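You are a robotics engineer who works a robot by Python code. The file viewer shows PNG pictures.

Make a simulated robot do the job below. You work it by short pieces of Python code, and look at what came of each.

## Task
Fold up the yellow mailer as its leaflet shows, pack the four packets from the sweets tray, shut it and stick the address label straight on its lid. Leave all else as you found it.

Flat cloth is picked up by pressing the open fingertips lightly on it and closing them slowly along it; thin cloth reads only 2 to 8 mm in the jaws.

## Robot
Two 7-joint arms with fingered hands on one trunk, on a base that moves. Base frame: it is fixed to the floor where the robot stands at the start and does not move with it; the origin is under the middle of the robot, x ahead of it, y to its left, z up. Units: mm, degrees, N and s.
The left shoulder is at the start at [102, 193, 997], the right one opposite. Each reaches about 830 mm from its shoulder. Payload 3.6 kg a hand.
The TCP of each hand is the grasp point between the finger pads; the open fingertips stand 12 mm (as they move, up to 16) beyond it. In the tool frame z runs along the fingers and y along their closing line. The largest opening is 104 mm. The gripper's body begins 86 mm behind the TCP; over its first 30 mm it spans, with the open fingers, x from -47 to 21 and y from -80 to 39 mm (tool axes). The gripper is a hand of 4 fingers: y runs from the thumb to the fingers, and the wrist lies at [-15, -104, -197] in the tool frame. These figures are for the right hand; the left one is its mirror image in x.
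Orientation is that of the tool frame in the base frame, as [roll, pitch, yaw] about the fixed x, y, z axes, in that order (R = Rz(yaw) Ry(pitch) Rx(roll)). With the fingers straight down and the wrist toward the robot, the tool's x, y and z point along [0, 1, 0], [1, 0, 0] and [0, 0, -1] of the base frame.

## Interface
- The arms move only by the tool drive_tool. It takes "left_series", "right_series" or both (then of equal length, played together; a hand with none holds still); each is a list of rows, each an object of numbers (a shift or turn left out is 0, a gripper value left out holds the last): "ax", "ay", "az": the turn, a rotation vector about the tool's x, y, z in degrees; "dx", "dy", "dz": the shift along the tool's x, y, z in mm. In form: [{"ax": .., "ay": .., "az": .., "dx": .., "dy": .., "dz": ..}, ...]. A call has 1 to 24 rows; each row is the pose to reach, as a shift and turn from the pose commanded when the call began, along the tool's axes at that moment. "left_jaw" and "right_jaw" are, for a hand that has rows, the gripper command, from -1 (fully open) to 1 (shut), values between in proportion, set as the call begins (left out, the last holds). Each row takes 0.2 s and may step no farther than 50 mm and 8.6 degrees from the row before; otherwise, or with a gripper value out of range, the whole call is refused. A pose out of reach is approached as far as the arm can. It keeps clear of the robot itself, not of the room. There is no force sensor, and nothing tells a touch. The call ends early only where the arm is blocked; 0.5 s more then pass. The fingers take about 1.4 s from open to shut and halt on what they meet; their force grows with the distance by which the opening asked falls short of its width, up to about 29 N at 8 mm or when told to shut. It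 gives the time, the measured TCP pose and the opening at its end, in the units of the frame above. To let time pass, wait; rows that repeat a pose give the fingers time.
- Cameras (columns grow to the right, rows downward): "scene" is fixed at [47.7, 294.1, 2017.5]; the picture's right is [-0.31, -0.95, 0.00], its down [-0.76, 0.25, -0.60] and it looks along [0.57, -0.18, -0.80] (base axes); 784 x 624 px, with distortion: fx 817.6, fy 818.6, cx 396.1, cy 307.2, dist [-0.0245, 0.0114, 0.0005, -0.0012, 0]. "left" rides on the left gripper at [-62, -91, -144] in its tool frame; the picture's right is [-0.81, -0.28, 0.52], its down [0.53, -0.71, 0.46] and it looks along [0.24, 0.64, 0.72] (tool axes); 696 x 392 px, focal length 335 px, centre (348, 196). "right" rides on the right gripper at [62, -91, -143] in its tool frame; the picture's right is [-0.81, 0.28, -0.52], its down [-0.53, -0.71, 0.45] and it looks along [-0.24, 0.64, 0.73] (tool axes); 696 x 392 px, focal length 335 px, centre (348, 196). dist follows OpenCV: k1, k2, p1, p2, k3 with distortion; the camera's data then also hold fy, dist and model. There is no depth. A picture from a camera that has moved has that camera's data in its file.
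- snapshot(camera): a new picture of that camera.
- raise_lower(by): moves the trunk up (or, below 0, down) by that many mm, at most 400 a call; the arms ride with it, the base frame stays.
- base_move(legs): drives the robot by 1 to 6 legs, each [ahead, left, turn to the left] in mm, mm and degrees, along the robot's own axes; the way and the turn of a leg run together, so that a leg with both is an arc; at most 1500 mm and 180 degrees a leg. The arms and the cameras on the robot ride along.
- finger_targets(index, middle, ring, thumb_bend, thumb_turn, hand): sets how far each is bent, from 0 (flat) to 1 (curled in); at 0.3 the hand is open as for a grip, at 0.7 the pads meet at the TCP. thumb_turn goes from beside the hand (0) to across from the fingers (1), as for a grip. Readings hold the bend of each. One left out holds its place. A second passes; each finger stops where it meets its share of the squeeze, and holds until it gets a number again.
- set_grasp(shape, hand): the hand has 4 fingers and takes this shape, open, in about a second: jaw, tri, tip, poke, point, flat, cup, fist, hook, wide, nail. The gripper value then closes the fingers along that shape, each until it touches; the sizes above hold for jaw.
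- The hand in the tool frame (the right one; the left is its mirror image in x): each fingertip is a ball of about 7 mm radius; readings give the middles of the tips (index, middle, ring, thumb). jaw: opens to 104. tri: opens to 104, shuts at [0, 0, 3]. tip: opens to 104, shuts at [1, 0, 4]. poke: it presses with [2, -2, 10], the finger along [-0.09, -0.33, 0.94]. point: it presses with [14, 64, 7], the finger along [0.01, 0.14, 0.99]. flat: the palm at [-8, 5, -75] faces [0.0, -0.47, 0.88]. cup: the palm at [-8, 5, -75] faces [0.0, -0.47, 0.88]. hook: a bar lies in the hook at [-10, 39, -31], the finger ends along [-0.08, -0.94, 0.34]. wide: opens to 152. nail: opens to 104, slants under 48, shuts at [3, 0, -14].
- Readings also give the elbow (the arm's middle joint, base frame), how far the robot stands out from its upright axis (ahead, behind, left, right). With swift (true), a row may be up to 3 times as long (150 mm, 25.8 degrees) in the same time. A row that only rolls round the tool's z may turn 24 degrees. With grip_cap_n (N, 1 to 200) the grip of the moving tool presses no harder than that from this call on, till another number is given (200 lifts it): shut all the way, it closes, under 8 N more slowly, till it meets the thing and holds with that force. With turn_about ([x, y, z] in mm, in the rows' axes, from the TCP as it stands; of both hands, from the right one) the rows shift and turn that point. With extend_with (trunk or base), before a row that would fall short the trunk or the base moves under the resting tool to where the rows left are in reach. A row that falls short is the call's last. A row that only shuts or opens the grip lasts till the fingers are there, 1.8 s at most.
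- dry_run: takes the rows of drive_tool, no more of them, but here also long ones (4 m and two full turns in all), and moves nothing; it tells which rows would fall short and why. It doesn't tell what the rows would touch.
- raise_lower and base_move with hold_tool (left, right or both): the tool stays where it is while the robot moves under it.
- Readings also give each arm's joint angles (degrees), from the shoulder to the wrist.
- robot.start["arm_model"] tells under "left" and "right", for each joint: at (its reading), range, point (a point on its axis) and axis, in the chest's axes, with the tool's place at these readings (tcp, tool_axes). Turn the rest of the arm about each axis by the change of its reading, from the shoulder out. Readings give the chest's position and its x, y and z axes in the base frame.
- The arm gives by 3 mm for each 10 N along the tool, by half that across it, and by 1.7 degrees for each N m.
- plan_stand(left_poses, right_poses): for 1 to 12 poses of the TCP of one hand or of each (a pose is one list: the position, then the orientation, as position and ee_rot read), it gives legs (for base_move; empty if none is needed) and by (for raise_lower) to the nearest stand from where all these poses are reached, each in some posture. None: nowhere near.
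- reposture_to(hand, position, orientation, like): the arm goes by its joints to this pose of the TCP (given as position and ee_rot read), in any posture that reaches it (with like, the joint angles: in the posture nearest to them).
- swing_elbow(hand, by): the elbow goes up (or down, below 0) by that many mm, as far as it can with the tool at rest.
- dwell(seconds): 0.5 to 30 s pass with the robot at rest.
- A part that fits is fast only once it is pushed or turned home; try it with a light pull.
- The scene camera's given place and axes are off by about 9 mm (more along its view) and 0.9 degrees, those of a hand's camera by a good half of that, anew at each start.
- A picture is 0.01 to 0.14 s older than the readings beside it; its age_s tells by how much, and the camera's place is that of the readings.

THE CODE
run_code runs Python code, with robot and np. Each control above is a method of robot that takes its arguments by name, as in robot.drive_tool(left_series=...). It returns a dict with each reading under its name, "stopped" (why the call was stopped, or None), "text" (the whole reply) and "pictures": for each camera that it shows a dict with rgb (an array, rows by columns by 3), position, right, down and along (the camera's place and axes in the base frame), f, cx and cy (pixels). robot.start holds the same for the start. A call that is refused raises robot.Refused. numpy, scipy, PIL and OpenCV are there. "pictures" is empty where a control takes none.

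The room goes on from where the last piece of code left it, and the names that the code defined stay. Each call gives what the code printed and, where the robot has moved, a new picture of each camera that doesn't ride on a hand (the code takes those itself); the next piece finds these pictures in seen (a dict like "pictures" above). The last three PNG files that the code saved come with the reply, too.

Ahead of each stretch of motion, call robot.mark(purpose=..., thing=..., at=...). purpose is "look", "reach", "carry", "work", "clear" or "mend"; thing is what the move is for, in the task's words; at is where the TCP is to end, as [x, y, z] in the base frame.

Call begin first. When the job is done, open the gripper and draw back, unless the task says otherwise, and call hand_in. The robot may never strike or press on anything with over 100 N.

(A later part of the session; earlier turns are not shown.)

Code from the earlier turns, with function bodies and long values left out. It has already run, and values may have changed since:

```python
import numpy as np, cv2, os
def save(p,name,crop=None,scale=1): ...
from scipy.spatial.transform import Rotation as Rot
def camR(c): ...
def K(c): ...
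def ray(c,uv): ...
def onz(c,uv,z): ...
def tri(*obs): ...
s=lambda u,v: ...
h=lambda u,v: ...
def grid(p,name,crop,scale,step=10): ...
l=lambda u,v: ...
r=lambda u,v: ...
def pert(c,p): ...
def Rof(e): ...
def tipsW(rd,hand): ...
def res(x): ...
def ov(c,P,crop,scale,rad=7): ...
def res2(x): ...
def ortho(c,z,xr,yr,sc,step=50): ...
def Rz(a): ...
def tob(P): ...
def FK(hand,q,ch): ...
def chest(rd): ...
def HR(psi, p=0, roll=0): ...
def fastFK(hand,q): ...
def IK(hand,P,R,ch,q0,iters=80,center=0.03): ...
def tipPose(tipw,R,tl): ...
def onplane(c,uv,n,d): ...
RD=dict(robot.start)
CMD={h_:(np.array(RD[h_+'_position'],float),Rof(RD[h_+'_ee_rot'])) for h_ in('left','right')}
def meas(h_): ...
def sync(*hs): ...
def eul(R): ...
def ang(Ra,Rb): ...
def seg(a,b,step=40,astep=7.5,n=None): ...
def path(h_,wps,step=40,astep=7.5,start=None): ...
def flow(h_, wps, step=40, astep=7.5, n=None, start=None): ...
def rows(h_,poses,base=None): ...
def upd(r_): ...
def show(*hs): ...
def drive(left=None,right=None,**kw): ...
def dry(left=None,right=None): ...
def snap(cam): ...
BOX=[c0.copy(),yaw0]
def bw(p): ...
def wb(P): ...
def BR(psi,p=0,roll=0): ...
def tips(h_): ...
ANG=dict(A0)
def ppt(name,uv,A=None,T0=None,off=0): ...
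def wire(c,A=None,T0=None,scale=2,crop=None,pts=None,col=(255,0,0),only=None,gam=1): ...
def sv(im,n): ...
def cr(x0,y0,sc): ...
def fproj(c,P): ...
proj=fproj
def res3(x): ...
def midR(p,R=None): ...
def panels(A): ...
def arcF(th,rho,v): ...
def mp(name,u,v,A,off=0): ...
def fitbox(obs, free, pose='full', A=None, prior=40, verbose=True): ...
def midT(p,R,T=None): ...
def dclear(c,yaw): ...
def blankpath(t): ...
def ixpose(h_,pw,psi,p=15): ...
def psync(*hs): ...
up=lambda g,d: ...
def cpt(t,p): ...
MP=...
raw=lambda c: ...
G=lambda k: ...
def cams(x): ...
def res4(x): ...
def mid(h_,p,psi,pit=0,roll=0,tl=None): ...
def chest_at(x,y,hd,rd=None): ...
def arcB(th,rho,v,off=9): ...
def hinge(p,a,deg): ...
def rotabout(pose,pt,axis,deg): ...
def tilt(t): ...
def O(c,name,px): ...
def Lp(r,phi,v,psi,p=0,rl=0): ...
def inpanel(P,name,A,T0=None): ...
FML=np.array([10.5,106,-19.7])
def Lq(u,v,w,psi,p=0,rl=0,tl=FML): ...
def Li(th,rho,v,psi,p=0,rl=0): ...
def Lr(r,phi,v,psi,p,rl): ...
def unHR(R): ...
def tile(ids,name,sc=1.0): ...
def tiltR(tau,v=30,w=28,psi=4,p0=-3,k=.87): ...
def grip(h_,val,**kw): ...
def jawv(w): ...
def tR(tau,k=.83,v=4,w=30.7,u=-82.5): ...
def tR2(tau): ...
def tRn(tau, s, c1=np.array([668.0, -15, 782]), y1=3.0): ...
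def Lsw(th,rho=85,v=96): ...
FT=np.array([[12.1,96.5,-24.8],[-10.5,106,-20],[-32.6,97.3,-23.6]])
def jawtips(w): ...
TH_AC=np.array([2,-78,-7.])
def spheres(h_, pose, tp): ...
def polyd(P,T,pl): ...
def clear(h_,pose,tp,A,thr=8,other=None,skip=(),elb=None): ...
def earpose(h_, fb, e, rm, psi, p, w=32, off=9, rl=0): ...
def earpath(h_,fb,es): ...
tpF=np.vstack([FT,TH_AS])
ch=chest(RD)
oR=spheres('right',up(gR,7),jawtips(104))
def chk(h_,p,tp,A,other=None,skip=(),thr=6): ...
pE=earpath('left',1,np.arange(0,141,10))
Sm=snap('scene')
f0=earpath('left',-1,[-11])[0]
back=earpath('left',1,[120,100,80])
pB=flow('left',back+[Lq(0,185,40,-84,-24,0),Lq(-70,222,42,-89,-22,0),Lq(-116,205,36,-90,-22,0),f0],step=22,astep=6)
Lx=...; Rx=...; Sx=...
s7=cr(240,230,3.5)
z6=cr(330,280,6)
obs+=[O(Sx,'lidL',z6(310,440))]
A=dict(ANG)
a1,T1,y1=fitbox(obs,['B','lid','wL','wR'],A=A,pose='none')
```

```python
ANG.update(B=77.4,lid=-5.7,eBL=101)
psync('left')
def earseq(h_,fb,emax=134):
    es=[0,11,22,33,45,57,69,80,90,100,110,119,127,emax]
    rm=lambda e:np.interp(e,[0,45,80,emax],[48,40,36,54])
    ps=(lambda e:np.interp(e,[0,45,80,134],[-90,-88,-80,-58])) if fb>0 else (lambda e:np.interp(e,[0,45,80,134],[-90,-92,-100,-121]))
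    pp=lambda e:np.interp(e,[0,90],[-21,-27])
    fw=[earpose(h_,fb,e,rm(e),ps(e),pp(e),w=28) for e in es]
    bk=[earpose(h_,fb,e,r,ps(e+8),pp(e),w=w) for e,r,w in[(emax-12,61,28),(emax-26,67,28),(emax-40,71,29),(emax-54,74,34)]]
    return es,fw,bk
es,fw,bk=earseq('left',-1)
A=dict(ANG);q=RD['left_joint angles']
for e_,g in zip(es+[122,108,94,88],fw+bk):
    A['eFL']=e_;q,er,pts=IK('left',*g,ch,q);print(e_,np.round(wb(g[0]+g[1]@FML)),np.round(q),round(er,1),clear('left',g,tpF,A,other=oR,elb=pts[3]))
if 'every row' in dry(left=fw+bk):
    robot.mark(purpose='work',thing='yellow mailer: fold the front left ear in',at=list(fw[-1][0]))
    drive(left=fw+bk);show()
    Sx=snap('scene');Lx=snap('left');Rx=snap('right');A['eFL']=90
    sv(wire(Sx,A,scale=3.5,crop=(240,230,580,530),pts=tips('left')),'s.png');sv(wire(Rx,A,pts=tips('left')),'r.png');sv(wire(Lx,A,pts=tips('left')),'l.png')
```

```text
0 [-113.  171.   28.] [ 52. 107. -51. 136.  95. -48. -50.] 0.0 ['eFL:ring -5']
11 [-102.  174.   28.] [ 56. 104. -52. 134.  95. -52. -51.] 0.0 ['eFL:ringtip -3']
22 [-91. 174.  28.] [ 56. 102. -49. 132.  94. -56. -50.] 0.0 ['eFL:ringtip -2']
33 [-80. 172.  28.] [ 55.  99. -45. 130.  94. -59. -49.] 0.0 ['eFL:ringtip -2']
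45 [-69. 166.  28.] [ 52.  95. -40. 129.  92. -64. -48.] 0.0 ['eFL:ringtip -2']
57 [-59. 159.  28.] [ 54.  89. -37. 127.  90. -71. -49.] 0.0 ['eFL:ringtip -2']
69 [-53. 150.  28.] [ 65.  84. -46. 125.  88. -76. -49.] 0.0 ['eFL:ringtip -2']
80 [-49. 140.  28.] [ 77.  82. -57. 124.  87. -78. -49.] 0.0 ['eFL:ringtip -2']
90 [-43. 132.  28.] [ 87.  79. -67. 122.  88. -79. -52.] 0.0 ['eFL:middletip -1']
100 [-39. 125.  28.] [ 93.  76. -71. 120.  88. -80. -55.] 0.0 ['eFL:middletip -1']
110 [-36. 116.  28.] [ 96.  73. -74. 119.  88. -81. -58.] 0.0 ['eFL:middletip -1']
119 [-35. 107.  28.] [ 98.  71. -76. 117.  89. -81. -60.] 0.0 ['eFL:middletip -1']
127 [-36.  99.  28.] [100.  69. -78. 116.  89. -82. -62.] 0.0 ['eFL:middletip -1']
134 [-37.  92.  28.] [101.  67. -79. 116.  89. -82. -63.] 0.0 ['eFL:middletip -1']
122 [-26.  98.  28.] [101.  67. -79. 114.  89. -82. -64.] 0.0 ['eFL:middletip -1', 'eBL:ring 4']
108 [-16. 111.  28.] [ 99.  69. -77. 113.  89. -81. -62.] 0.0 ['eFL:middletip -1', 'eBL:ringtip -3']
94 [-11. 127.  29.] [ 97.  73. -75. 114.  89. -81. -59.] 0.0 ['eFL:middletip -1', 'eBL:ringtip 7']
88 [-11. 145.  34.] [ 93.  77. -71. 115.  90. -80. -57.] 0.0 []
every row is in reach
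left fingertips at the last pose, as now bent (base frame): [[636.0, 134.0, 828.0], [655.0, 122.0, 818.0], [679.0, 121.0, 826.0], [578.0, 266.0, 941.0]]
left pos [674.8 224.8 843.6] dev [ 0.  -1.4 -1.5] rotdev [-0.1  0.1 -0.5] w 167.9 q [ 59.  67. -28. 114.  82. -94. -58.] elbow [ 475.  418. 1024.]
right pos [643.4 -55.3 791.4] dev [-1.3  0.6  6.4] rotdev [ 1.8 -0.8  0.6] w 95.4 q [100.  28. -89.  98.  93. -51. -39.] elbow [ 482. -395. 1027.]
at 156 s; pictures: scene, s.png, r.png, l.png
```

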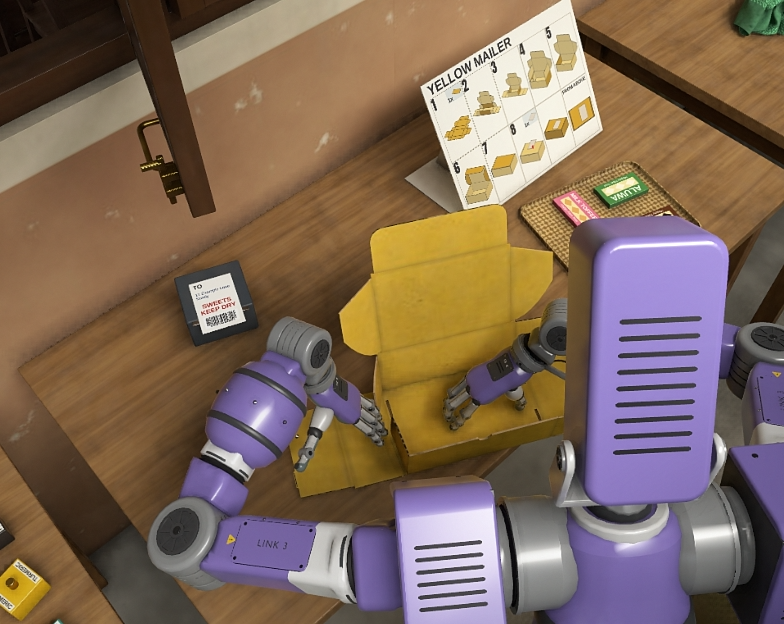

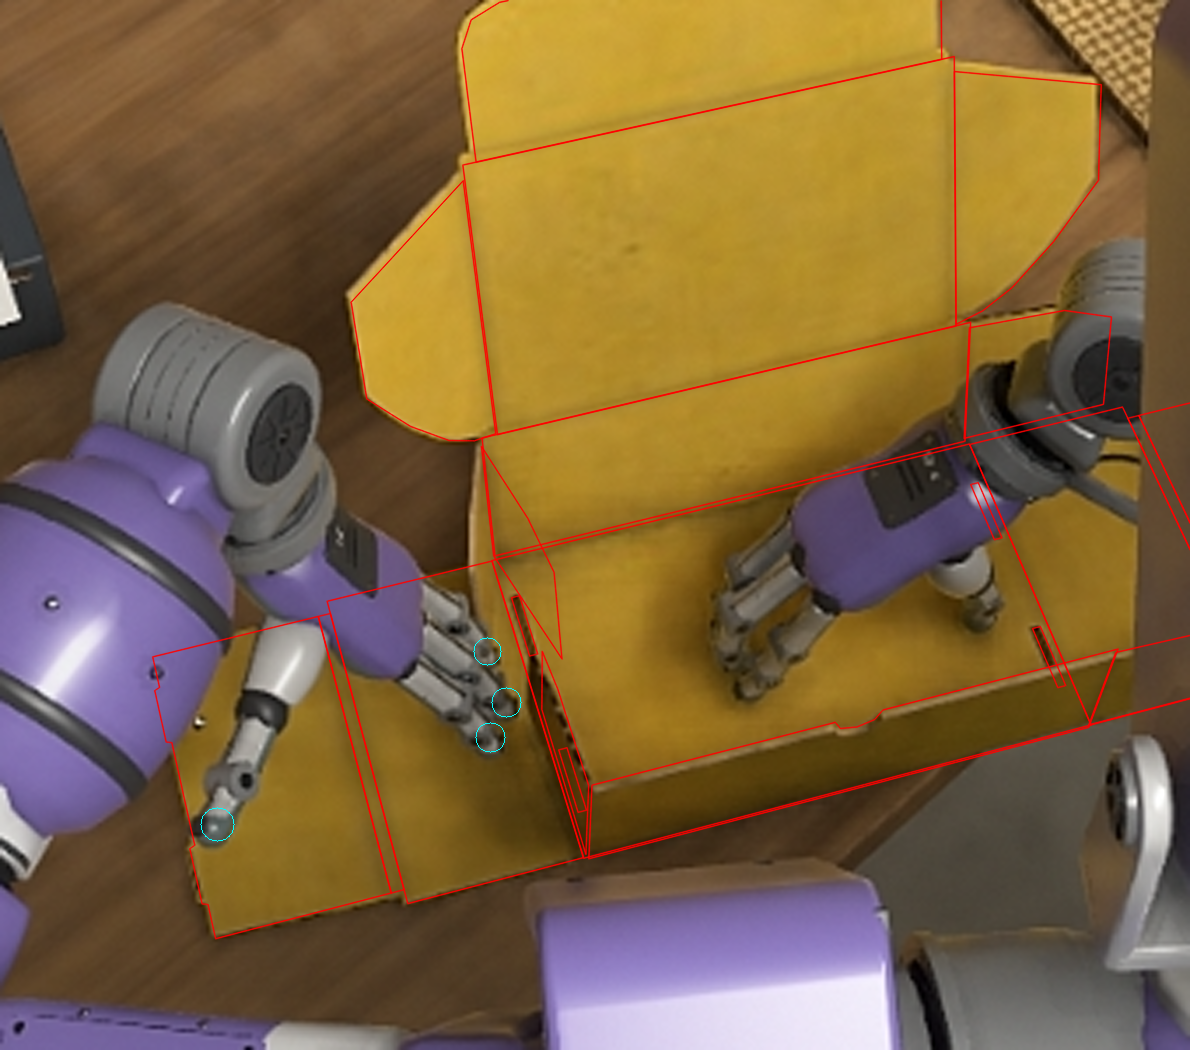

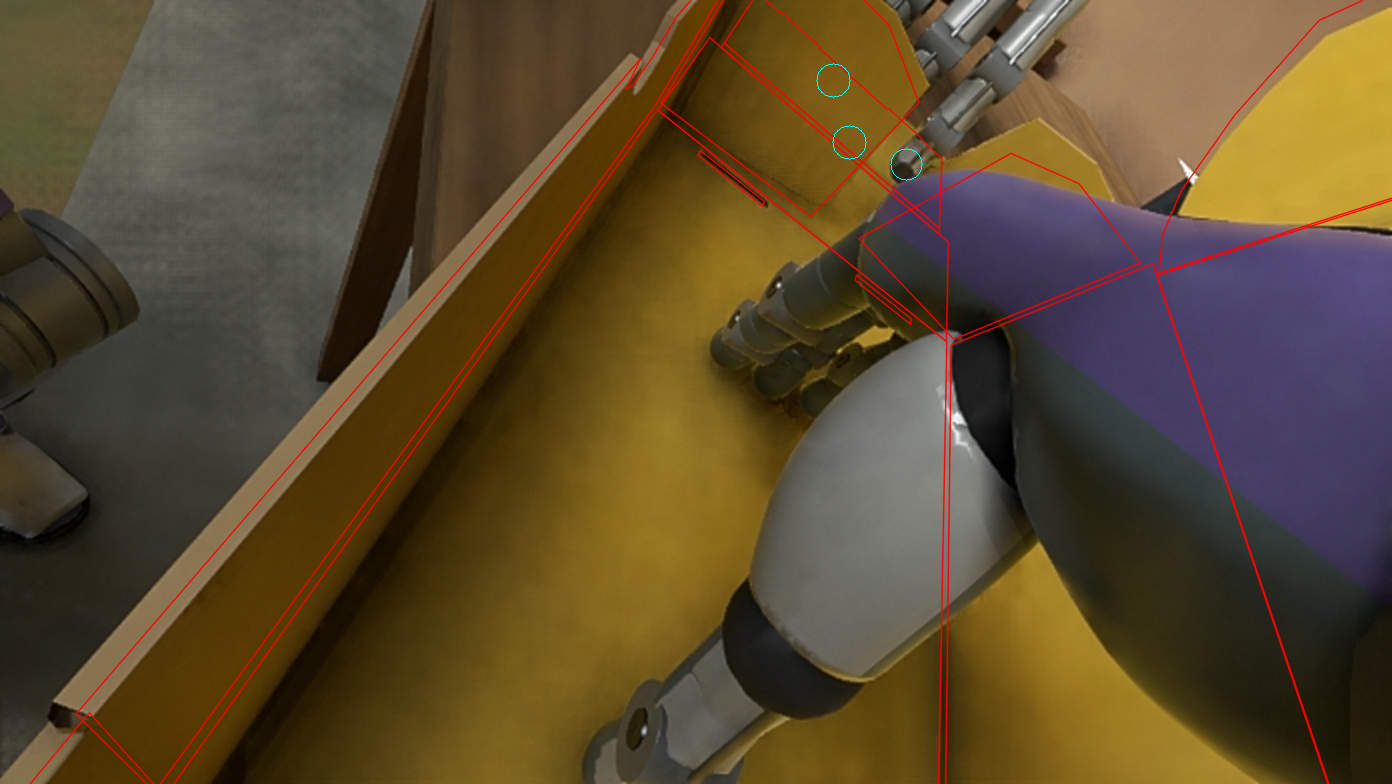

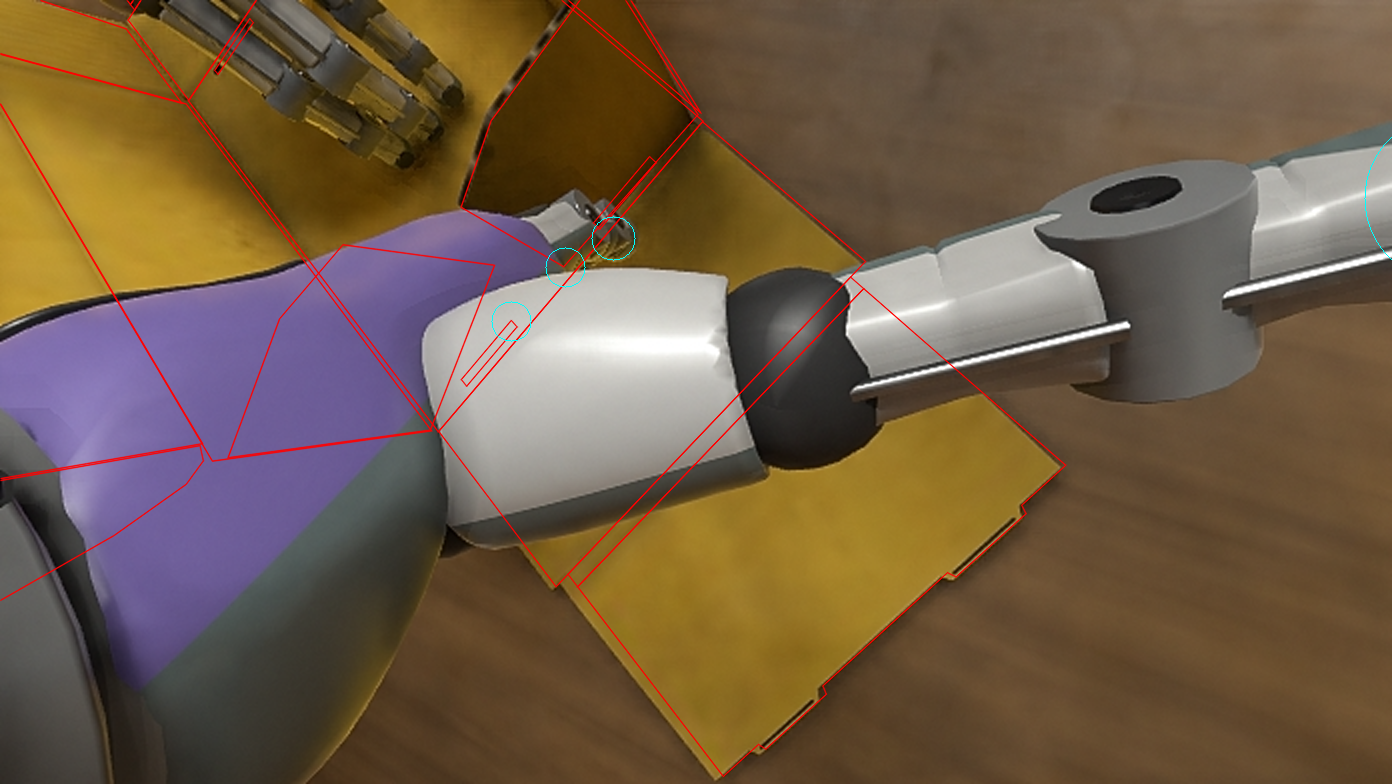

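```python
ANG.update(B=76.5,eFL=90,F=87,eBL=71)
def earpose(h_,fb,e,rm,psi,p,w=32,off=9,rl=0):
    sv_=1 if h_=='left' else -1;R=BR(psi*sv_,p,rl*sv_);mi=np.array([-sv_,1,1.]);t=np.radians(e)
    al=np.radians(90-ANG['B' if fb>0 else 'F'])*fb;Q=Rot.from_rotvec([0,al,0]).as_matrix()
    H=np.array([fb*82.3,sv_*123,0]);d=Q@np.array([-fb*np.sin(t),sv_*np.cos(t),0]);n=Q@np.array([fb*np.cos(t),sv_*np.sin(t),0])
    rel=[(R@((f-FT[1])*mi))@Rz(BOX[1]) for f in FT];dn=min(r@n for r in rel if rm+r@d<80)
    return tipPose(bw(H+d*rm+n*(off-dn)+Q@[0,0,w]),R,FT[1]*mi)
psync('left')
es=[62,75,87,99,111,122,133];fw=[earpose('left',1,e,np.interp(e,[60,133],[32,48]),np.interp(e,[60,133],[-84,-58]),-27,w=24) for e in es]
eb=[120,106,92,78];bk=[earpose('left',1,e,r,ps,-27,w=24) for e,r,ps in zip(eb,[52,55,57,58],[-62,-68,-75,-80])]
ap=flow('left',[Lq(-17,158,37,-100,-27),Lq(5,174,36,-92,-27),Lq(38,168,33,-86,-27),fw[0]],step=14,astep=5)
A=dict(ANG);chk('left',ap,tpF,A)
for e_,g in zip(es+[120,106,92,88],fw+bk):
    A['eBL']=e_;print(e_,np.round(wb(g[0]+g[1]@FML)),clear('left',g,tpF,A,other=oR))
if 'every row' in dry(left=ap+fw[1:]+bk):
    robot.mark(purpose='mend',thing='yellow mailer: fold the back left ear in again',at=list(fw[-1][0]))
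    drive(left=ap+fw[1:]+bk);show()
    Sx=snap('scene');Lx=snap('left');Rx=snap('right');A['eBL']=90
    sv(wire(Sx,A,scale=3.5,crop=(240,200,580,500),pts=tips('left')),'s.png');sv(wire(Rx,A,pts=tips('left')),'r.png');sv(wire(Lx,A,pts=tips('left')),'l.png')
```

```text
62 [ 68. 154.  28.] ['eBL:indextip -1']
75 [ 58. 146.  30.] ['eBL:indextip -1']
87 [ 52. 135.  32.] ['eBL:indextip -1']
99 [ 48. 126.  33.] ['eBL:middletip -1']
111 [ 46. 116.  33.] ['eBL:middletip -2']
122 [ 46. 107.  33.] ['eBL:middletip -2']
133 [48. 97. 33.] ['eBL:middletip -2']
120 [ 40. 105.  35.] ['eBL:middletip -2']
106 [ 34. 117.  36.] ['eFL:index 6', 'eBL:middletip -2']
92 [ 32. 130.  36.] ['eBL:middletip -1']
88 [ 35. 144.  36.] []
every row is in reach
left fingertips at the last pose, as now bent (base frame): [[678.0, 124.0, 831.0], [701.0, 120.0, 822.0], [723.0, 128.0, 829.0], [574.0, 221.0, 946.0]]
left pos [681.5 219.8 852.8] dev [ 3.  -2.   4.4] rotdev [ 0.1  0.  -0.2] w 167.9 q [ 60.  66. -26. 114.  78. -95. -36.] elbow [ 480.  410. 1018.]
right pos [643.6 -55.2 791.5] dev [-1.1  0.7  6.5] rotdev [ 1.8 -0.8  0.5] w 95.3 q [100.  28. -89.  98.  93. -51. -39.] elbow [ 482. -395. 1027.]
at 163 s; pictures: scene, s.png, r.png, l.png
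```

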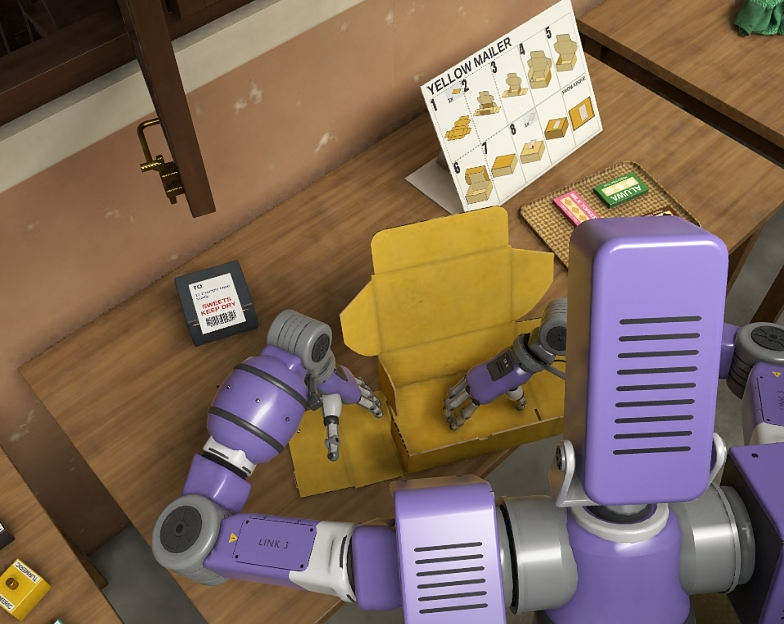

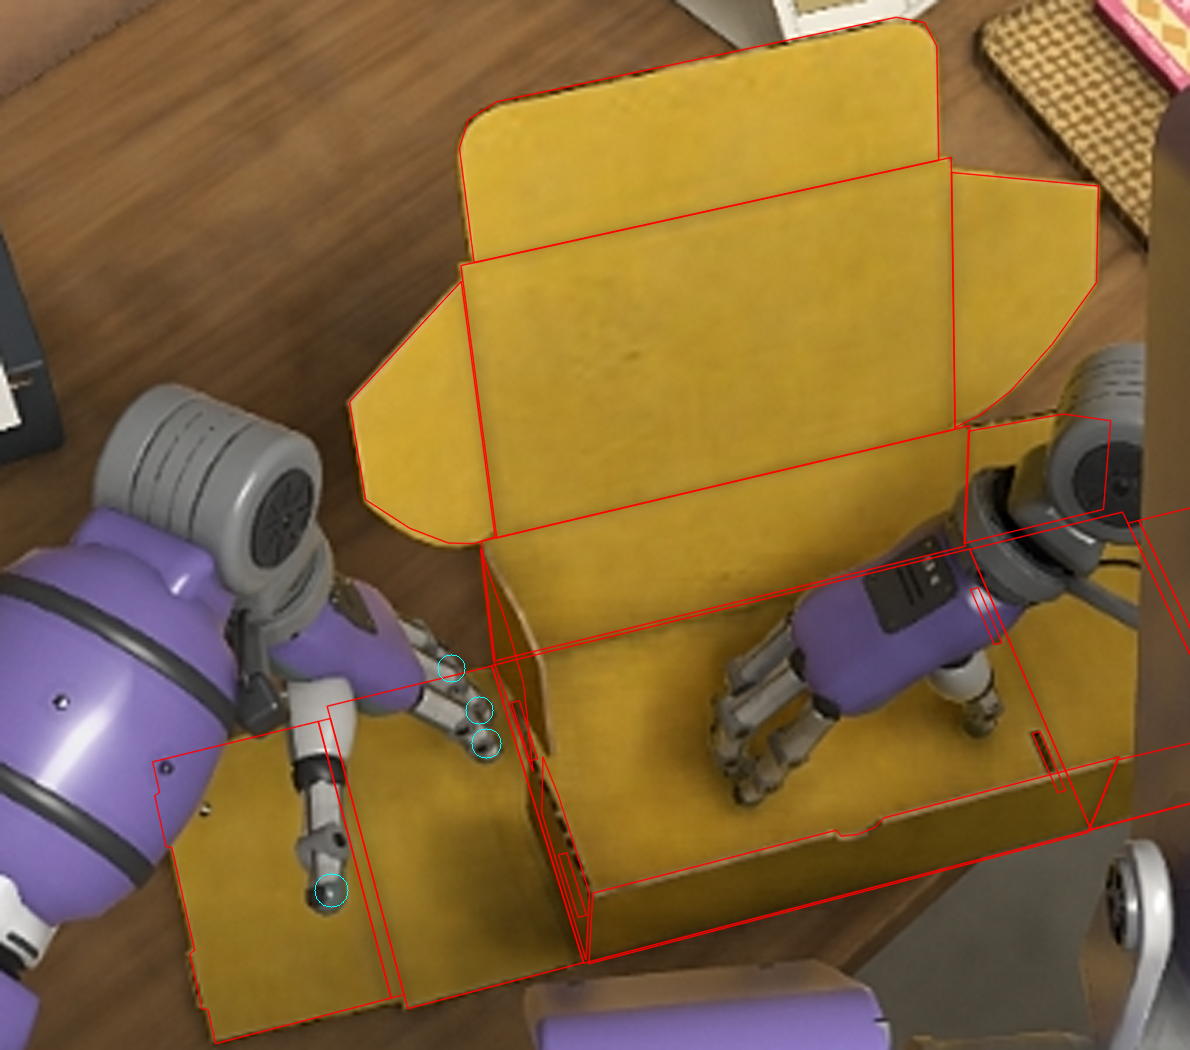

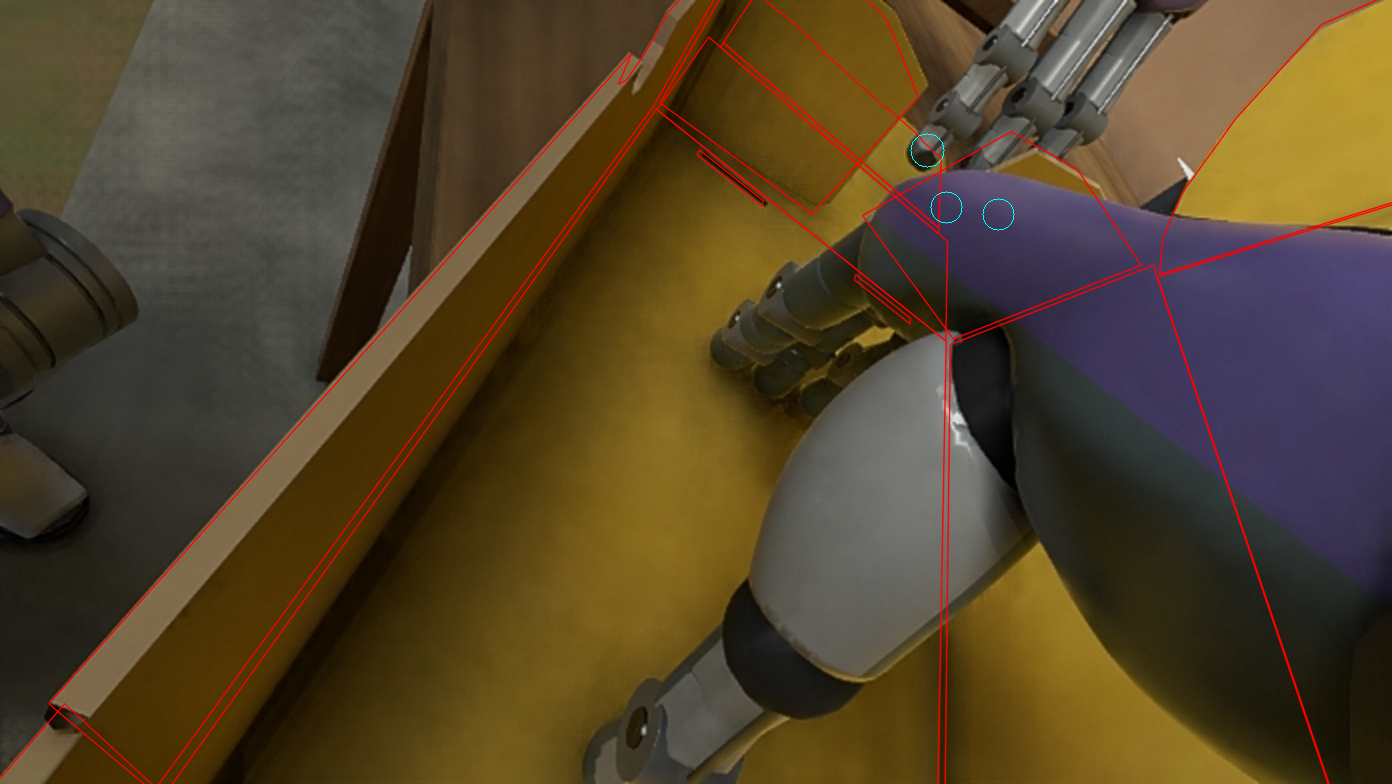

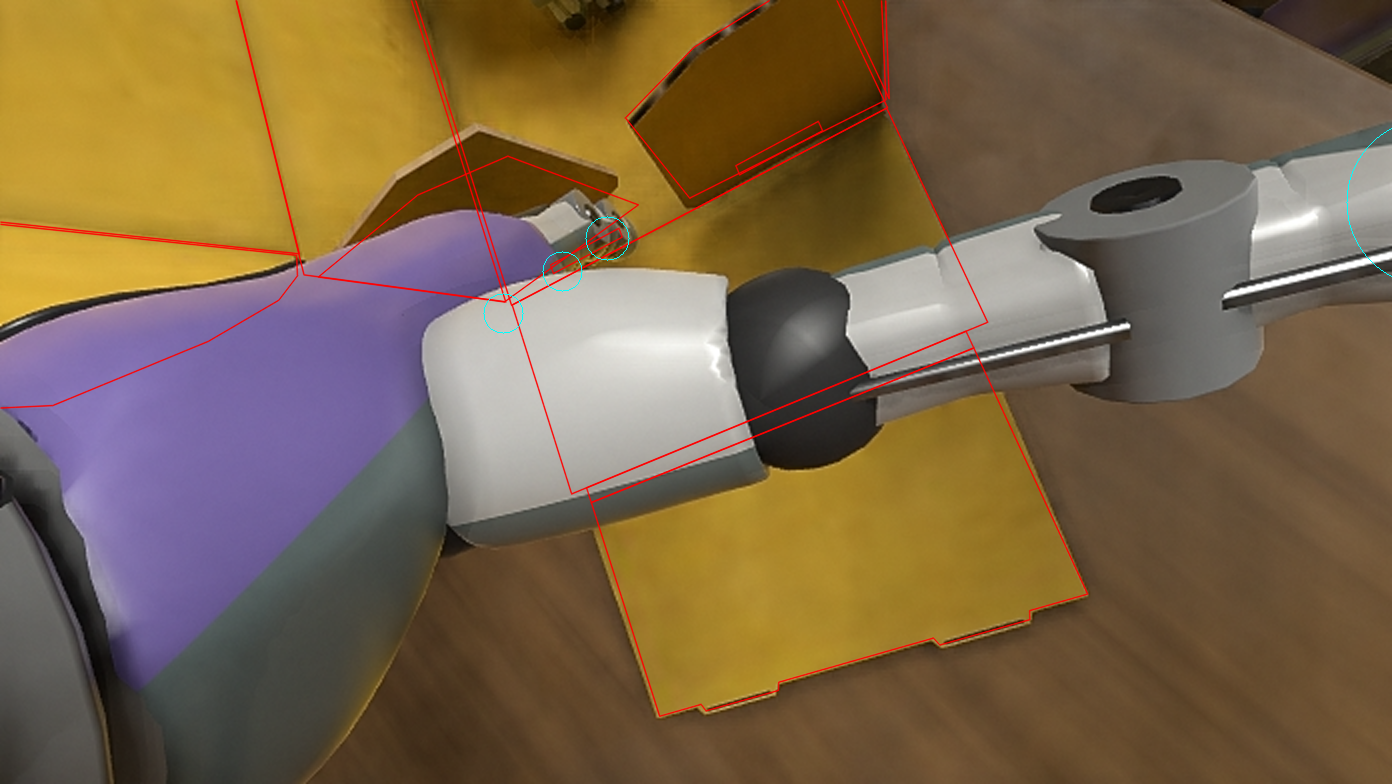

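```python
ANG.update(eBL=97,B=77)
psync('left','right')
tpR=np.vstack([FT,TH_AC])
def Rq(u,v,w,psi,p=0,roll=0,tl=FT[1]): return tipPose(bw([u,v,w]),BR(psi,p,roll),tl)
def earseq(h_,fb,emax=133):
    es=[0,11,22,33,45,57,69,80,91,102,113,123,emax]
    rm=lambda e:np.interp(e,[0,45,75,emax],[48,40,33,48])
    ps=(lambda e:np.interp(e,[0,45,75,134],[-90,-88,-80,-58])) if fb>0 else (lambda e:np.interp(e,[0,45,75,134],[-90,-92,-100,-121]))
    pp=lambda e:np.interp(e,[0,90],[-21,-27])
    fw=[earpose(h_,fb,e,rm(e),ps(e),pp(e),w=26) for e in es]
    bk=[earpose(h_,fb,e,r,ps(e+8),pp(e),w=26) for e,r in[(emax-13,52),(emax-27,55),(emax-41,57),(emax-55,57)]]
    return es,fw,bk,earpose(h_,fb,-12,48,-90,-21,w=26)
es,fwB,bkB,stB=earseq('right',1,130)
gL=(bw([-15,46,4.5]),BR(-90,0))
hovL=(bw([-15,50,114]),BR(-90,0))
pL1=flow('left',[(bw([5,235,112]),BR(-83,-18)),(bw([-10,150,122]),BR(-88,-5)),hovL],step=18)
outR=(bw([20,-300,62]),BR(90,-18))
pR1=flow('right',[(bw([-15,-42,30]),BR(90,0)),(bw([-5,-170,42]),BR(90,-6)),outR],step=24)
pR2=flow('right',[Rq(60,-228,36,90,-20),Rq(122,-216,32,90,-21),stB],step=16)
pL2=seg(hovL,up(gL,16),step=20)+seg(up(gL,16),gL,n=3)
print(len(pL1),len(pR1),len(pL2),len(pR2))
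print('L');chk('left',pL1,tpF,ANG);chk('left',pL1+pL2,jawtips(94),ANG,skip=('base',));print('R');chk('right',pR1,jawtips(104),ANG,skip=('base',));chk('right',pR2,tpR,ANG)
for a_,b_ in zip(pL1,pR1): 
    c=clear('left',a_,tpF,ANG,thr=-99,other=spheres('right',b_,jawtips(104)));c2=clear('left',a_,tpF,ANG,thr=10,other=spheres('right',b_,jawtips(104)))
    if any('HAND' in x for x in c2): print(c2)
oL=spheres('left',up(gL,8),jawtips(94));A=dict(ANG);q=RD['right_joint angles']
for e_,g in zip(es+[117,103,90,88],fwB+bkB):
    A['eBR']=e_;q,er,pts=IK('right',*g,ch,q);print(e_,np.round(wb(g[0]+g[1]@FT[1])),np.round(q),round(er,1),clear('right',g,tpR,A,other=oL,elb=pts[3]))
dry(left=pL1+pL2,right=pR1+pR2)
```

```text
13 12 8 27
L
R
 row 25 ['eBR:index 4']
 row 26 ['eBR:index 1']
0 [ 120. -171.   18.] [105.  28. -77.  60.  91. -82. -70.] 0.0 ['eBR:index -7']
11 [ 109. -174.   20.] [106.  30. -78.  65.  91. -82. -67.] 0.0 ['eBR:index -4']
22 [  98. -175.   23.] [106.  33. -79.  71.  90. -82. -64.] 0.0 ['eBR:indextip -1']
33 [  87. -172.   26.] [106.  35. -80.  76.  90. -81. -60.] 0.0 ['eBR:indextip -1']
45 [  76. -167.   28.] [107.  36. -81.  81.  90. -81. -56.] 0.0 ['eBR:indextip -1']
57 [  68. -159.   30.] [107.  38. -82.  86.  89. -81. -49.] 0.0 ['eBR:indextip -1']
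69 [  62. -149.   31.] [108.  38. -83.  90.  87. -80. -42.] 0.0 ['eBR:indextip -1']
80 [  57. -141.   32.] [108.  39. -84.  94.  86. -80. -35.] 0.0 ['eBR:indextip -1']
91 [  52. -131.   34.] [109.  39. -85.  97.  85. -80. -27.] 0.0 ['eBR:middletip -1']
102 [  48. -123.   35.] [109.  39. -85. 101.  84. -80. -19.] 0.0 ['eBR:middletip -1']
113 [  46. -114.   35.] [109.  39. -85. 103.  82. -80. -12.] 0.0 ['eBR:middletip -2']
123 [  46. -105.   35.] [109.  38. -86. 105.  81. -79.  -6.] 0.0 ['eBR:middletip -2']
130 [ 47. -99.  35.] [109.  37. -86. 106.  81. -79.  -2.] 0.0 ['eBR:middletip -2']
117 [  39. -107.   37.] [109.  39. -86. 107.  81. -79.  -4.] 0.0 ['eBR:middletip -2']
103 [  34. -119.   38.] [109.  41. -85. 106.  83. -80. -12.] 0.0 ['eBR:middletip -1']
90 [  33. -133.   38.] [109.  42. -85. 104.  84. -80. -21.] 0.0 ['eBR:middletip -0']
88 [  37. -146.   37.] [108.  43. -84. 100.  86. -80. -31.] 0.0 []
every row is in reach
left fingertips at the last pose, as now bent (base frame): [[626.0, -68.0, 811.0], [649.0, -80.0, 805.0], [671.0, -73.0, 810.0], [542.0, 85.0, 864.0]]
right fingertips at the last pose, as now bent (base frame): [[764.0, -244.0, 781.0], [781.0, -245.0, 780.0], [799.0, -244.0, 782.0], [766.0, -353.0, 825.0]]
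at 165 s; pictures: scene
```

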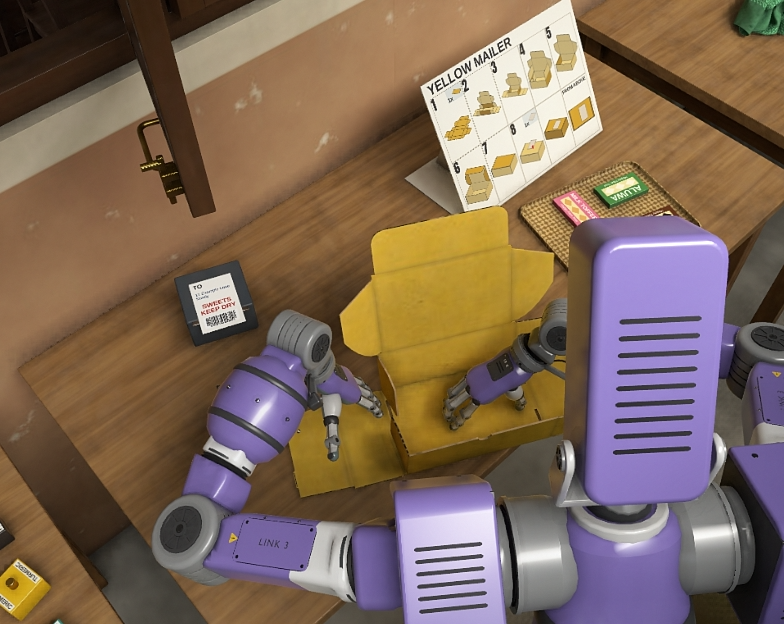

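```python
stB=earpose('right',1,-20,50,-90,-21,w=32)
pR2=flow('right',[Rq(70,-228,36,90,-20),Rq(130,-216,30,90,-21),stB],step=16,start=outR);chk('right',pR2,tpR,ANG);print(len(pR2))
robot.mark(purpose='reach',thing='yellow mailer: back right ear, and hold the base',at=list(stB[0]))
drive(left=pL1,right=pR1,left_jaw=-0.8);print(RD['left_bend'])
upd(robot.finger_targets(hand='right',index=0,middle=0,ring=0,thumb_bend=0));print(RD['left_bend'],RD['right_bend'])
psync('left','right')
drive(left=pL2,right=pR2);show();print(RD['right_fingertips'])
print([np.round(wb(t),1) for t in tips('right')],[np.round(wb(t),1) for t in tips('left')])
Sx=snap('scene');Lx=snap('left');Rx=snap('right')
sv(wire(Sx,ANG,scale=3.5,crop=(280,200,620,500),pts=tips('right')),'s.png');sv(wire(Rx,ANG,pts=tips('right')),'r.png');sv(wire(Lx,ANG,pts=tips('right')),'l.png')
```

```text
11
[0.34, 0.34, 0.34, 0.33, 0.98]
[0.34, 0.34, 0.34, 0.33, 0.98] [0.17, 0.05, 0.0, 0.09, 0.97]
left pos [647.8  25.8 793. ] dev [-0.6  0.8  6.5] rotdev [-1.3 -0.3 -0.5] w 95.3 q [ 53.  48. -32. 116.  77. -74. -40.] elbow [486. 351. 937.]
right pos [ 773.4 -289.2  824.4] dev [-2.5  2.4  2.9] rotdev [ 0.2 -0.2  0.4] w 160.3 q [111.  23. -89.  54. 100. -78. -73.] elbow [ 507. -376. 1083.]
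[[12.0, 97.9, -26.3], [-10.3, 106.7, -19.1], [-33.7, 96.5, -23.5], [-2.4, -76.3, -5.7]]
[array([ 111.4, -161.5,   32.2]), array([ 133.7, -155.6,   22.4]), array([ 157.1, -163.5,   30.2]), array([ 126.7, -331.5,   74.8])] [array([-22.4,  -7.2,   8.1]), array([-6. , -6.6,  8.1]), array([11.1, -7.1, 12.3]), array([-15.9, 101.5,   6.3])]
at 173 s; pictures: scene, s.png, r.png, l.png
```

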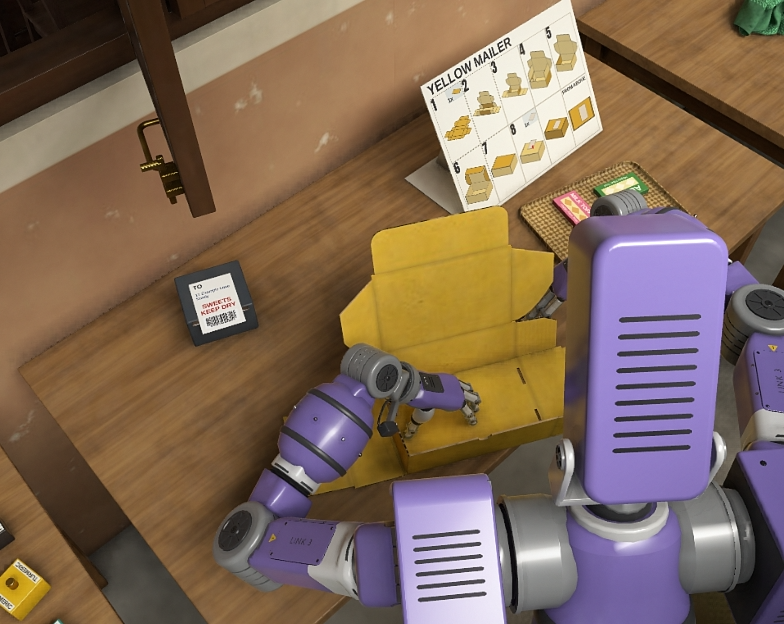

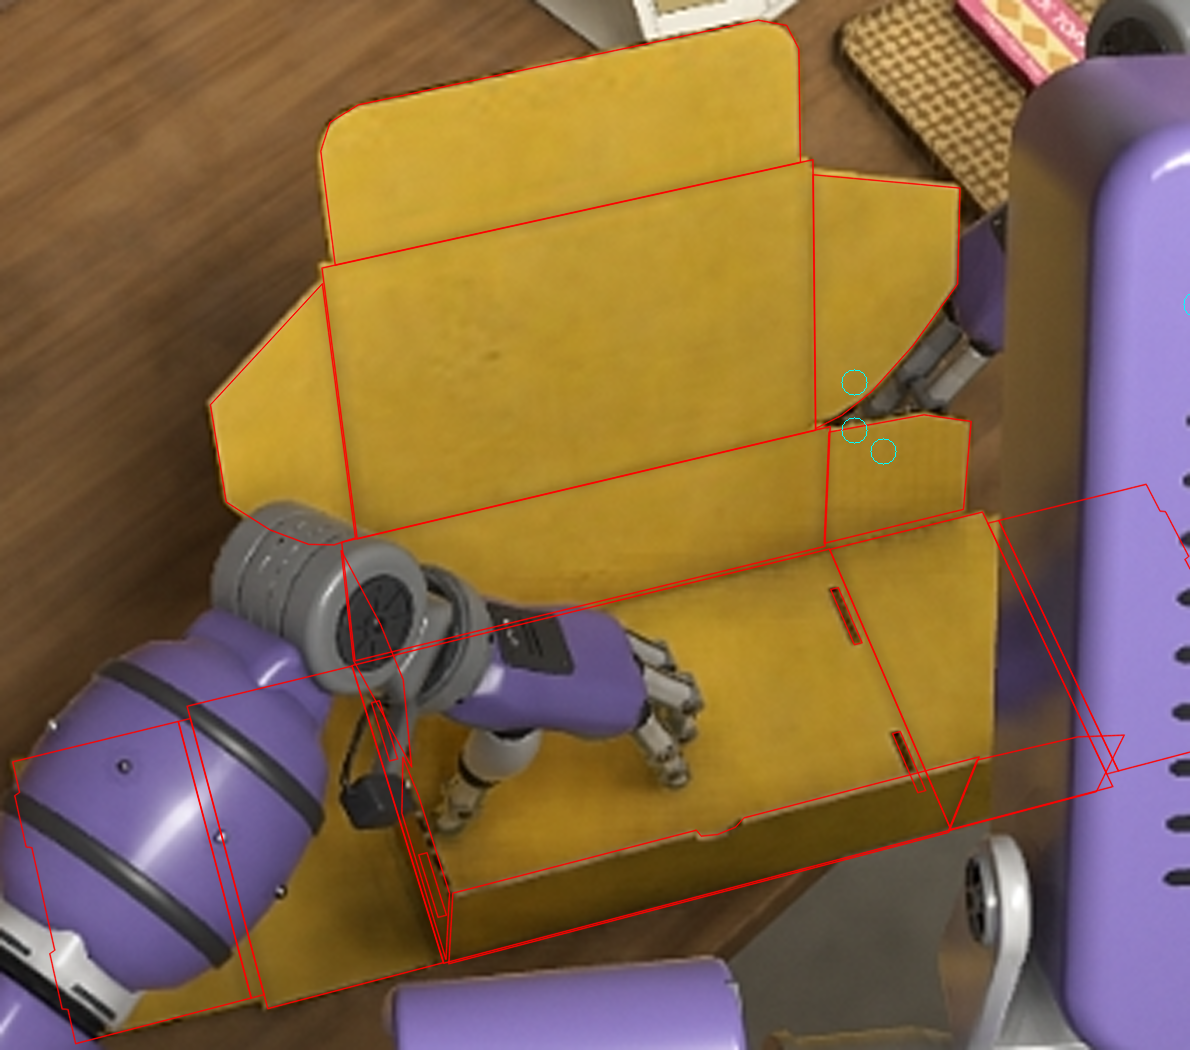

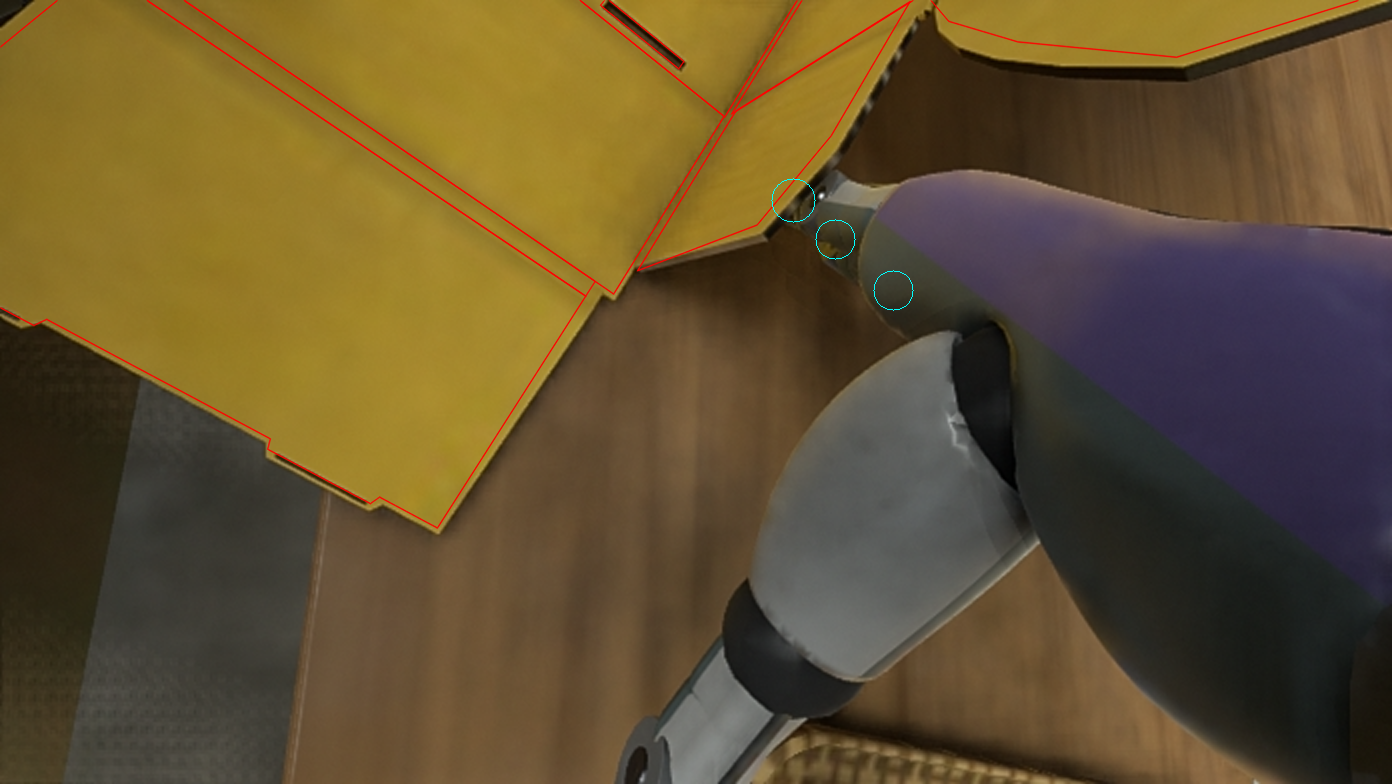

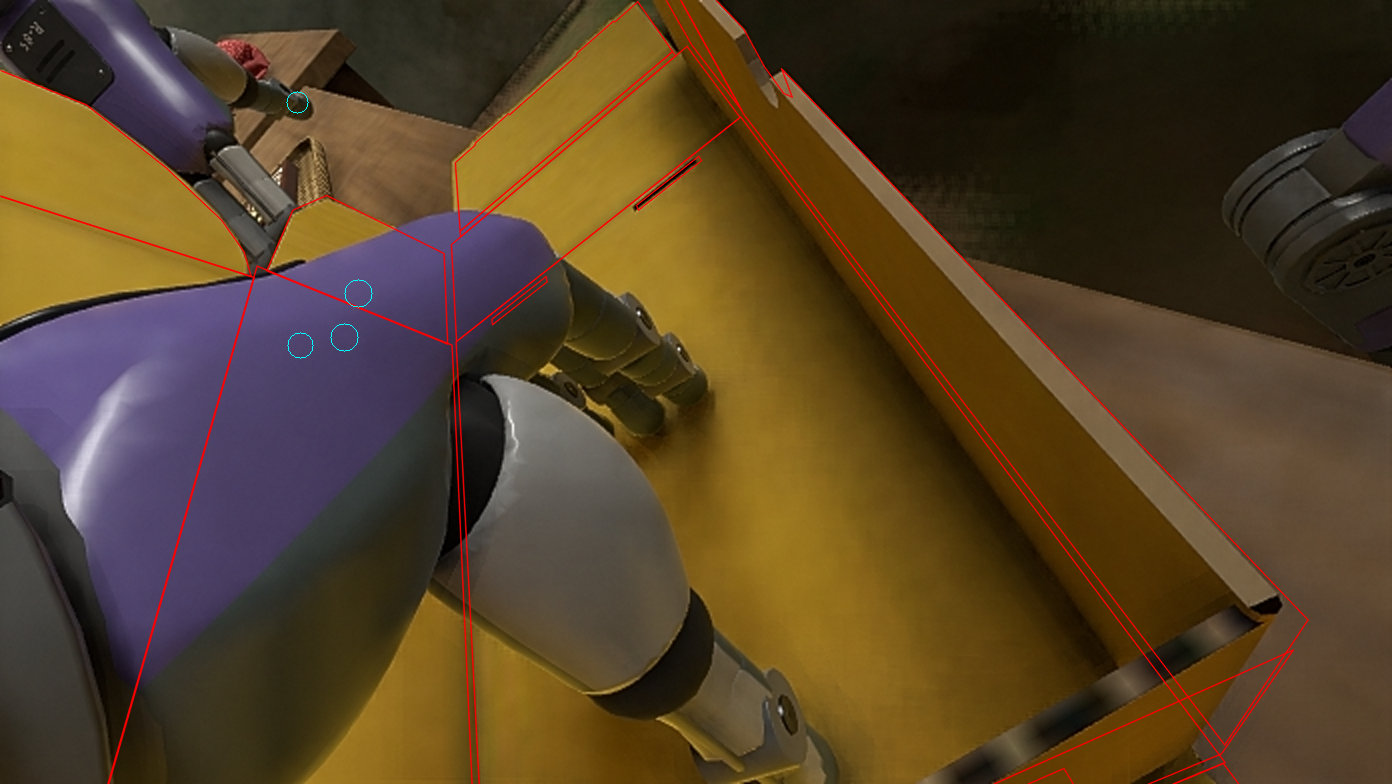

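```python
psync('right')
es,fwB,bkB,_=earseq('right',1,130)
esF,fwF,bkF,stF=earseq('right',-1,133)
tr_=flow('right',[Rq(-5,-190,40,85,-24),Rq(-70,-222,40,89,-22),Rq(-118,-205,32,90,-22),stF],step=24,astep=6,start=bkB[-1])
A=dict(ANG);A['eBR']=92;chk('right',tr_,tpR,A)
q=RD['right_joint angles']
for e_,g in zip(esF+[120,106,92,88],fwF+bkF):
    A['eFR']=e_;q,er,pts=IK('right',*g,ch,q);print(e_,np.round(wb(g[0]+g[1]@FT[1])),np.round(q),round(er,1),clear('right',g,tpR,A,other=oL,elb=pts[3]))
if 'every row' in dry(right=fwB+bkB+tr_):
    robot.mark(purpose='work',thing='yellow mailer: fold the back right ear in',at=list(fwB[-1][0]))
    drive(right=fwB+bkB)
    Rm_=snap('right');Lm=snap('left')
    robot.mark(purpose='reach',thing='yellow mailer: front right ear',at=list(stF[0]))
    drive(right=tr_);show()
    Sx=snap('scene');Lx=snap('left');Rx=snap('right');A['eFR']=0;A['eBR']=90
    sv(wire(Sx,A,scale=3.5,crop=(280,200,620,500),pts=tips('right')),'s.png');sv(wire(Rm_,A),'r.png');sv(wire(Lx,A,pts=tips('right')),'l.png')
```

```text
row 7 ['eFR:ringtip 5']
 row 8 ['eFR:ring 5']
0 [-115. -171.   24.] [ 95.  65. -77. 127.  85. -75. -42.] 0.0 ['eFR:ring -4']
11 [-104. -174.   25.] [ 96.  64. -78. 124.  86. -77. -43.] 0.0 ['eFR:ringtip -1']
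22 [ -93. -174.   25.] [ 98.  62. -79. 122.  86. -77. -43.] 0.0 ['eFR:ringtip -1']
33 [ -81. -172.   26.] [100.  59. -80. 119.  86. -78. -44.] 0.0 ['eFR:ringtip -1']
45 [ -70. -166.   27.] [102.  57. -81. 117.  86. -79. -43.] 0.0 ['eFR:ringtip -1']
57 [ -62. -158.   27.] [104.  53. -83. 115.  87. -80. -46.] 0.0 ['eFR:ringtip -1']
69 [ -57. -149.   27.] [106.  50. -84. 112.  87. -80. -47.] 0.0 ['eFR:ringtip -1']
80 [ -52. -140.   28.] [107.  47. -86. 110.  88. -81. -50.] 0.0 ['eFR:ringtip -1']
91 [ -46. -131.   28.] [109.  44. -87. 108.  88. -82. -53.] 0.0 ['eFR:middletip -1']
102 [ -43. -123.   28.] [109.  41. -87. 105.  89. -82. -57.] 0.0 ['eFR:middletip -1']
113 [ -41. -115.   28.] [110.  38. -88. 103.  89. -82. -60.] 0.0 ['eFR:middletip -1']
123 [ -41. -106.   28.] [110.  36. -88. 101.  90. -83. -63.] 0.0 ['eFR:middletip -1']
133 [-42. -97.  28.] [111.  34. -89. 100.  90. -83. -65.] 0.0 ['eFR:middletip -2']
120 [ -34. -105.   29.] [111.  34. -89.  99.  90. -83. -66.] 0.0 ['eFR:middletip -1']
106 [ -28. -116.   29.] [110.  37. -88.  99.  90. -83. -63.] 0.0 ['eFR:middletip -1']
92 [ -26. -130.   29.] [110.  40. -87. 101.  89. -82. -59.] 0.0 ['eFR:middletip -1']
88 [ -31. -148.   29.] [108.  45. -86. 104.  89. -82. -56.] 0.0 []
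every row is in reach
right fingertips at the last pose, as now bent (base frame): [[508.0, -183.0, 812.0], [530.0, -179.0, 803.0], [552.0, -187.0, 811.0], [515.0, -353.0, 856.0]]
left pos [647.4  26.5 793.4] dev [-1.   1.5  6.9] rotdev [-1.2 -0.3 -0.6] w 93.1 q [ 53.  48. -32. 116.  77. -74. -40.] elbow [482. 352. 938.]
right pos [ 513.1 -282.6  823.2] dev [-0.5  2.  -1.9] rotdev [ 0.  -0.   0.1] w 158.5 q [108.  66. -94. 129.  86. -68. -38.] elbow [ 330. -513. 1100.]
at 180 s; pictures: scene, s.png, r.png, l.png
```

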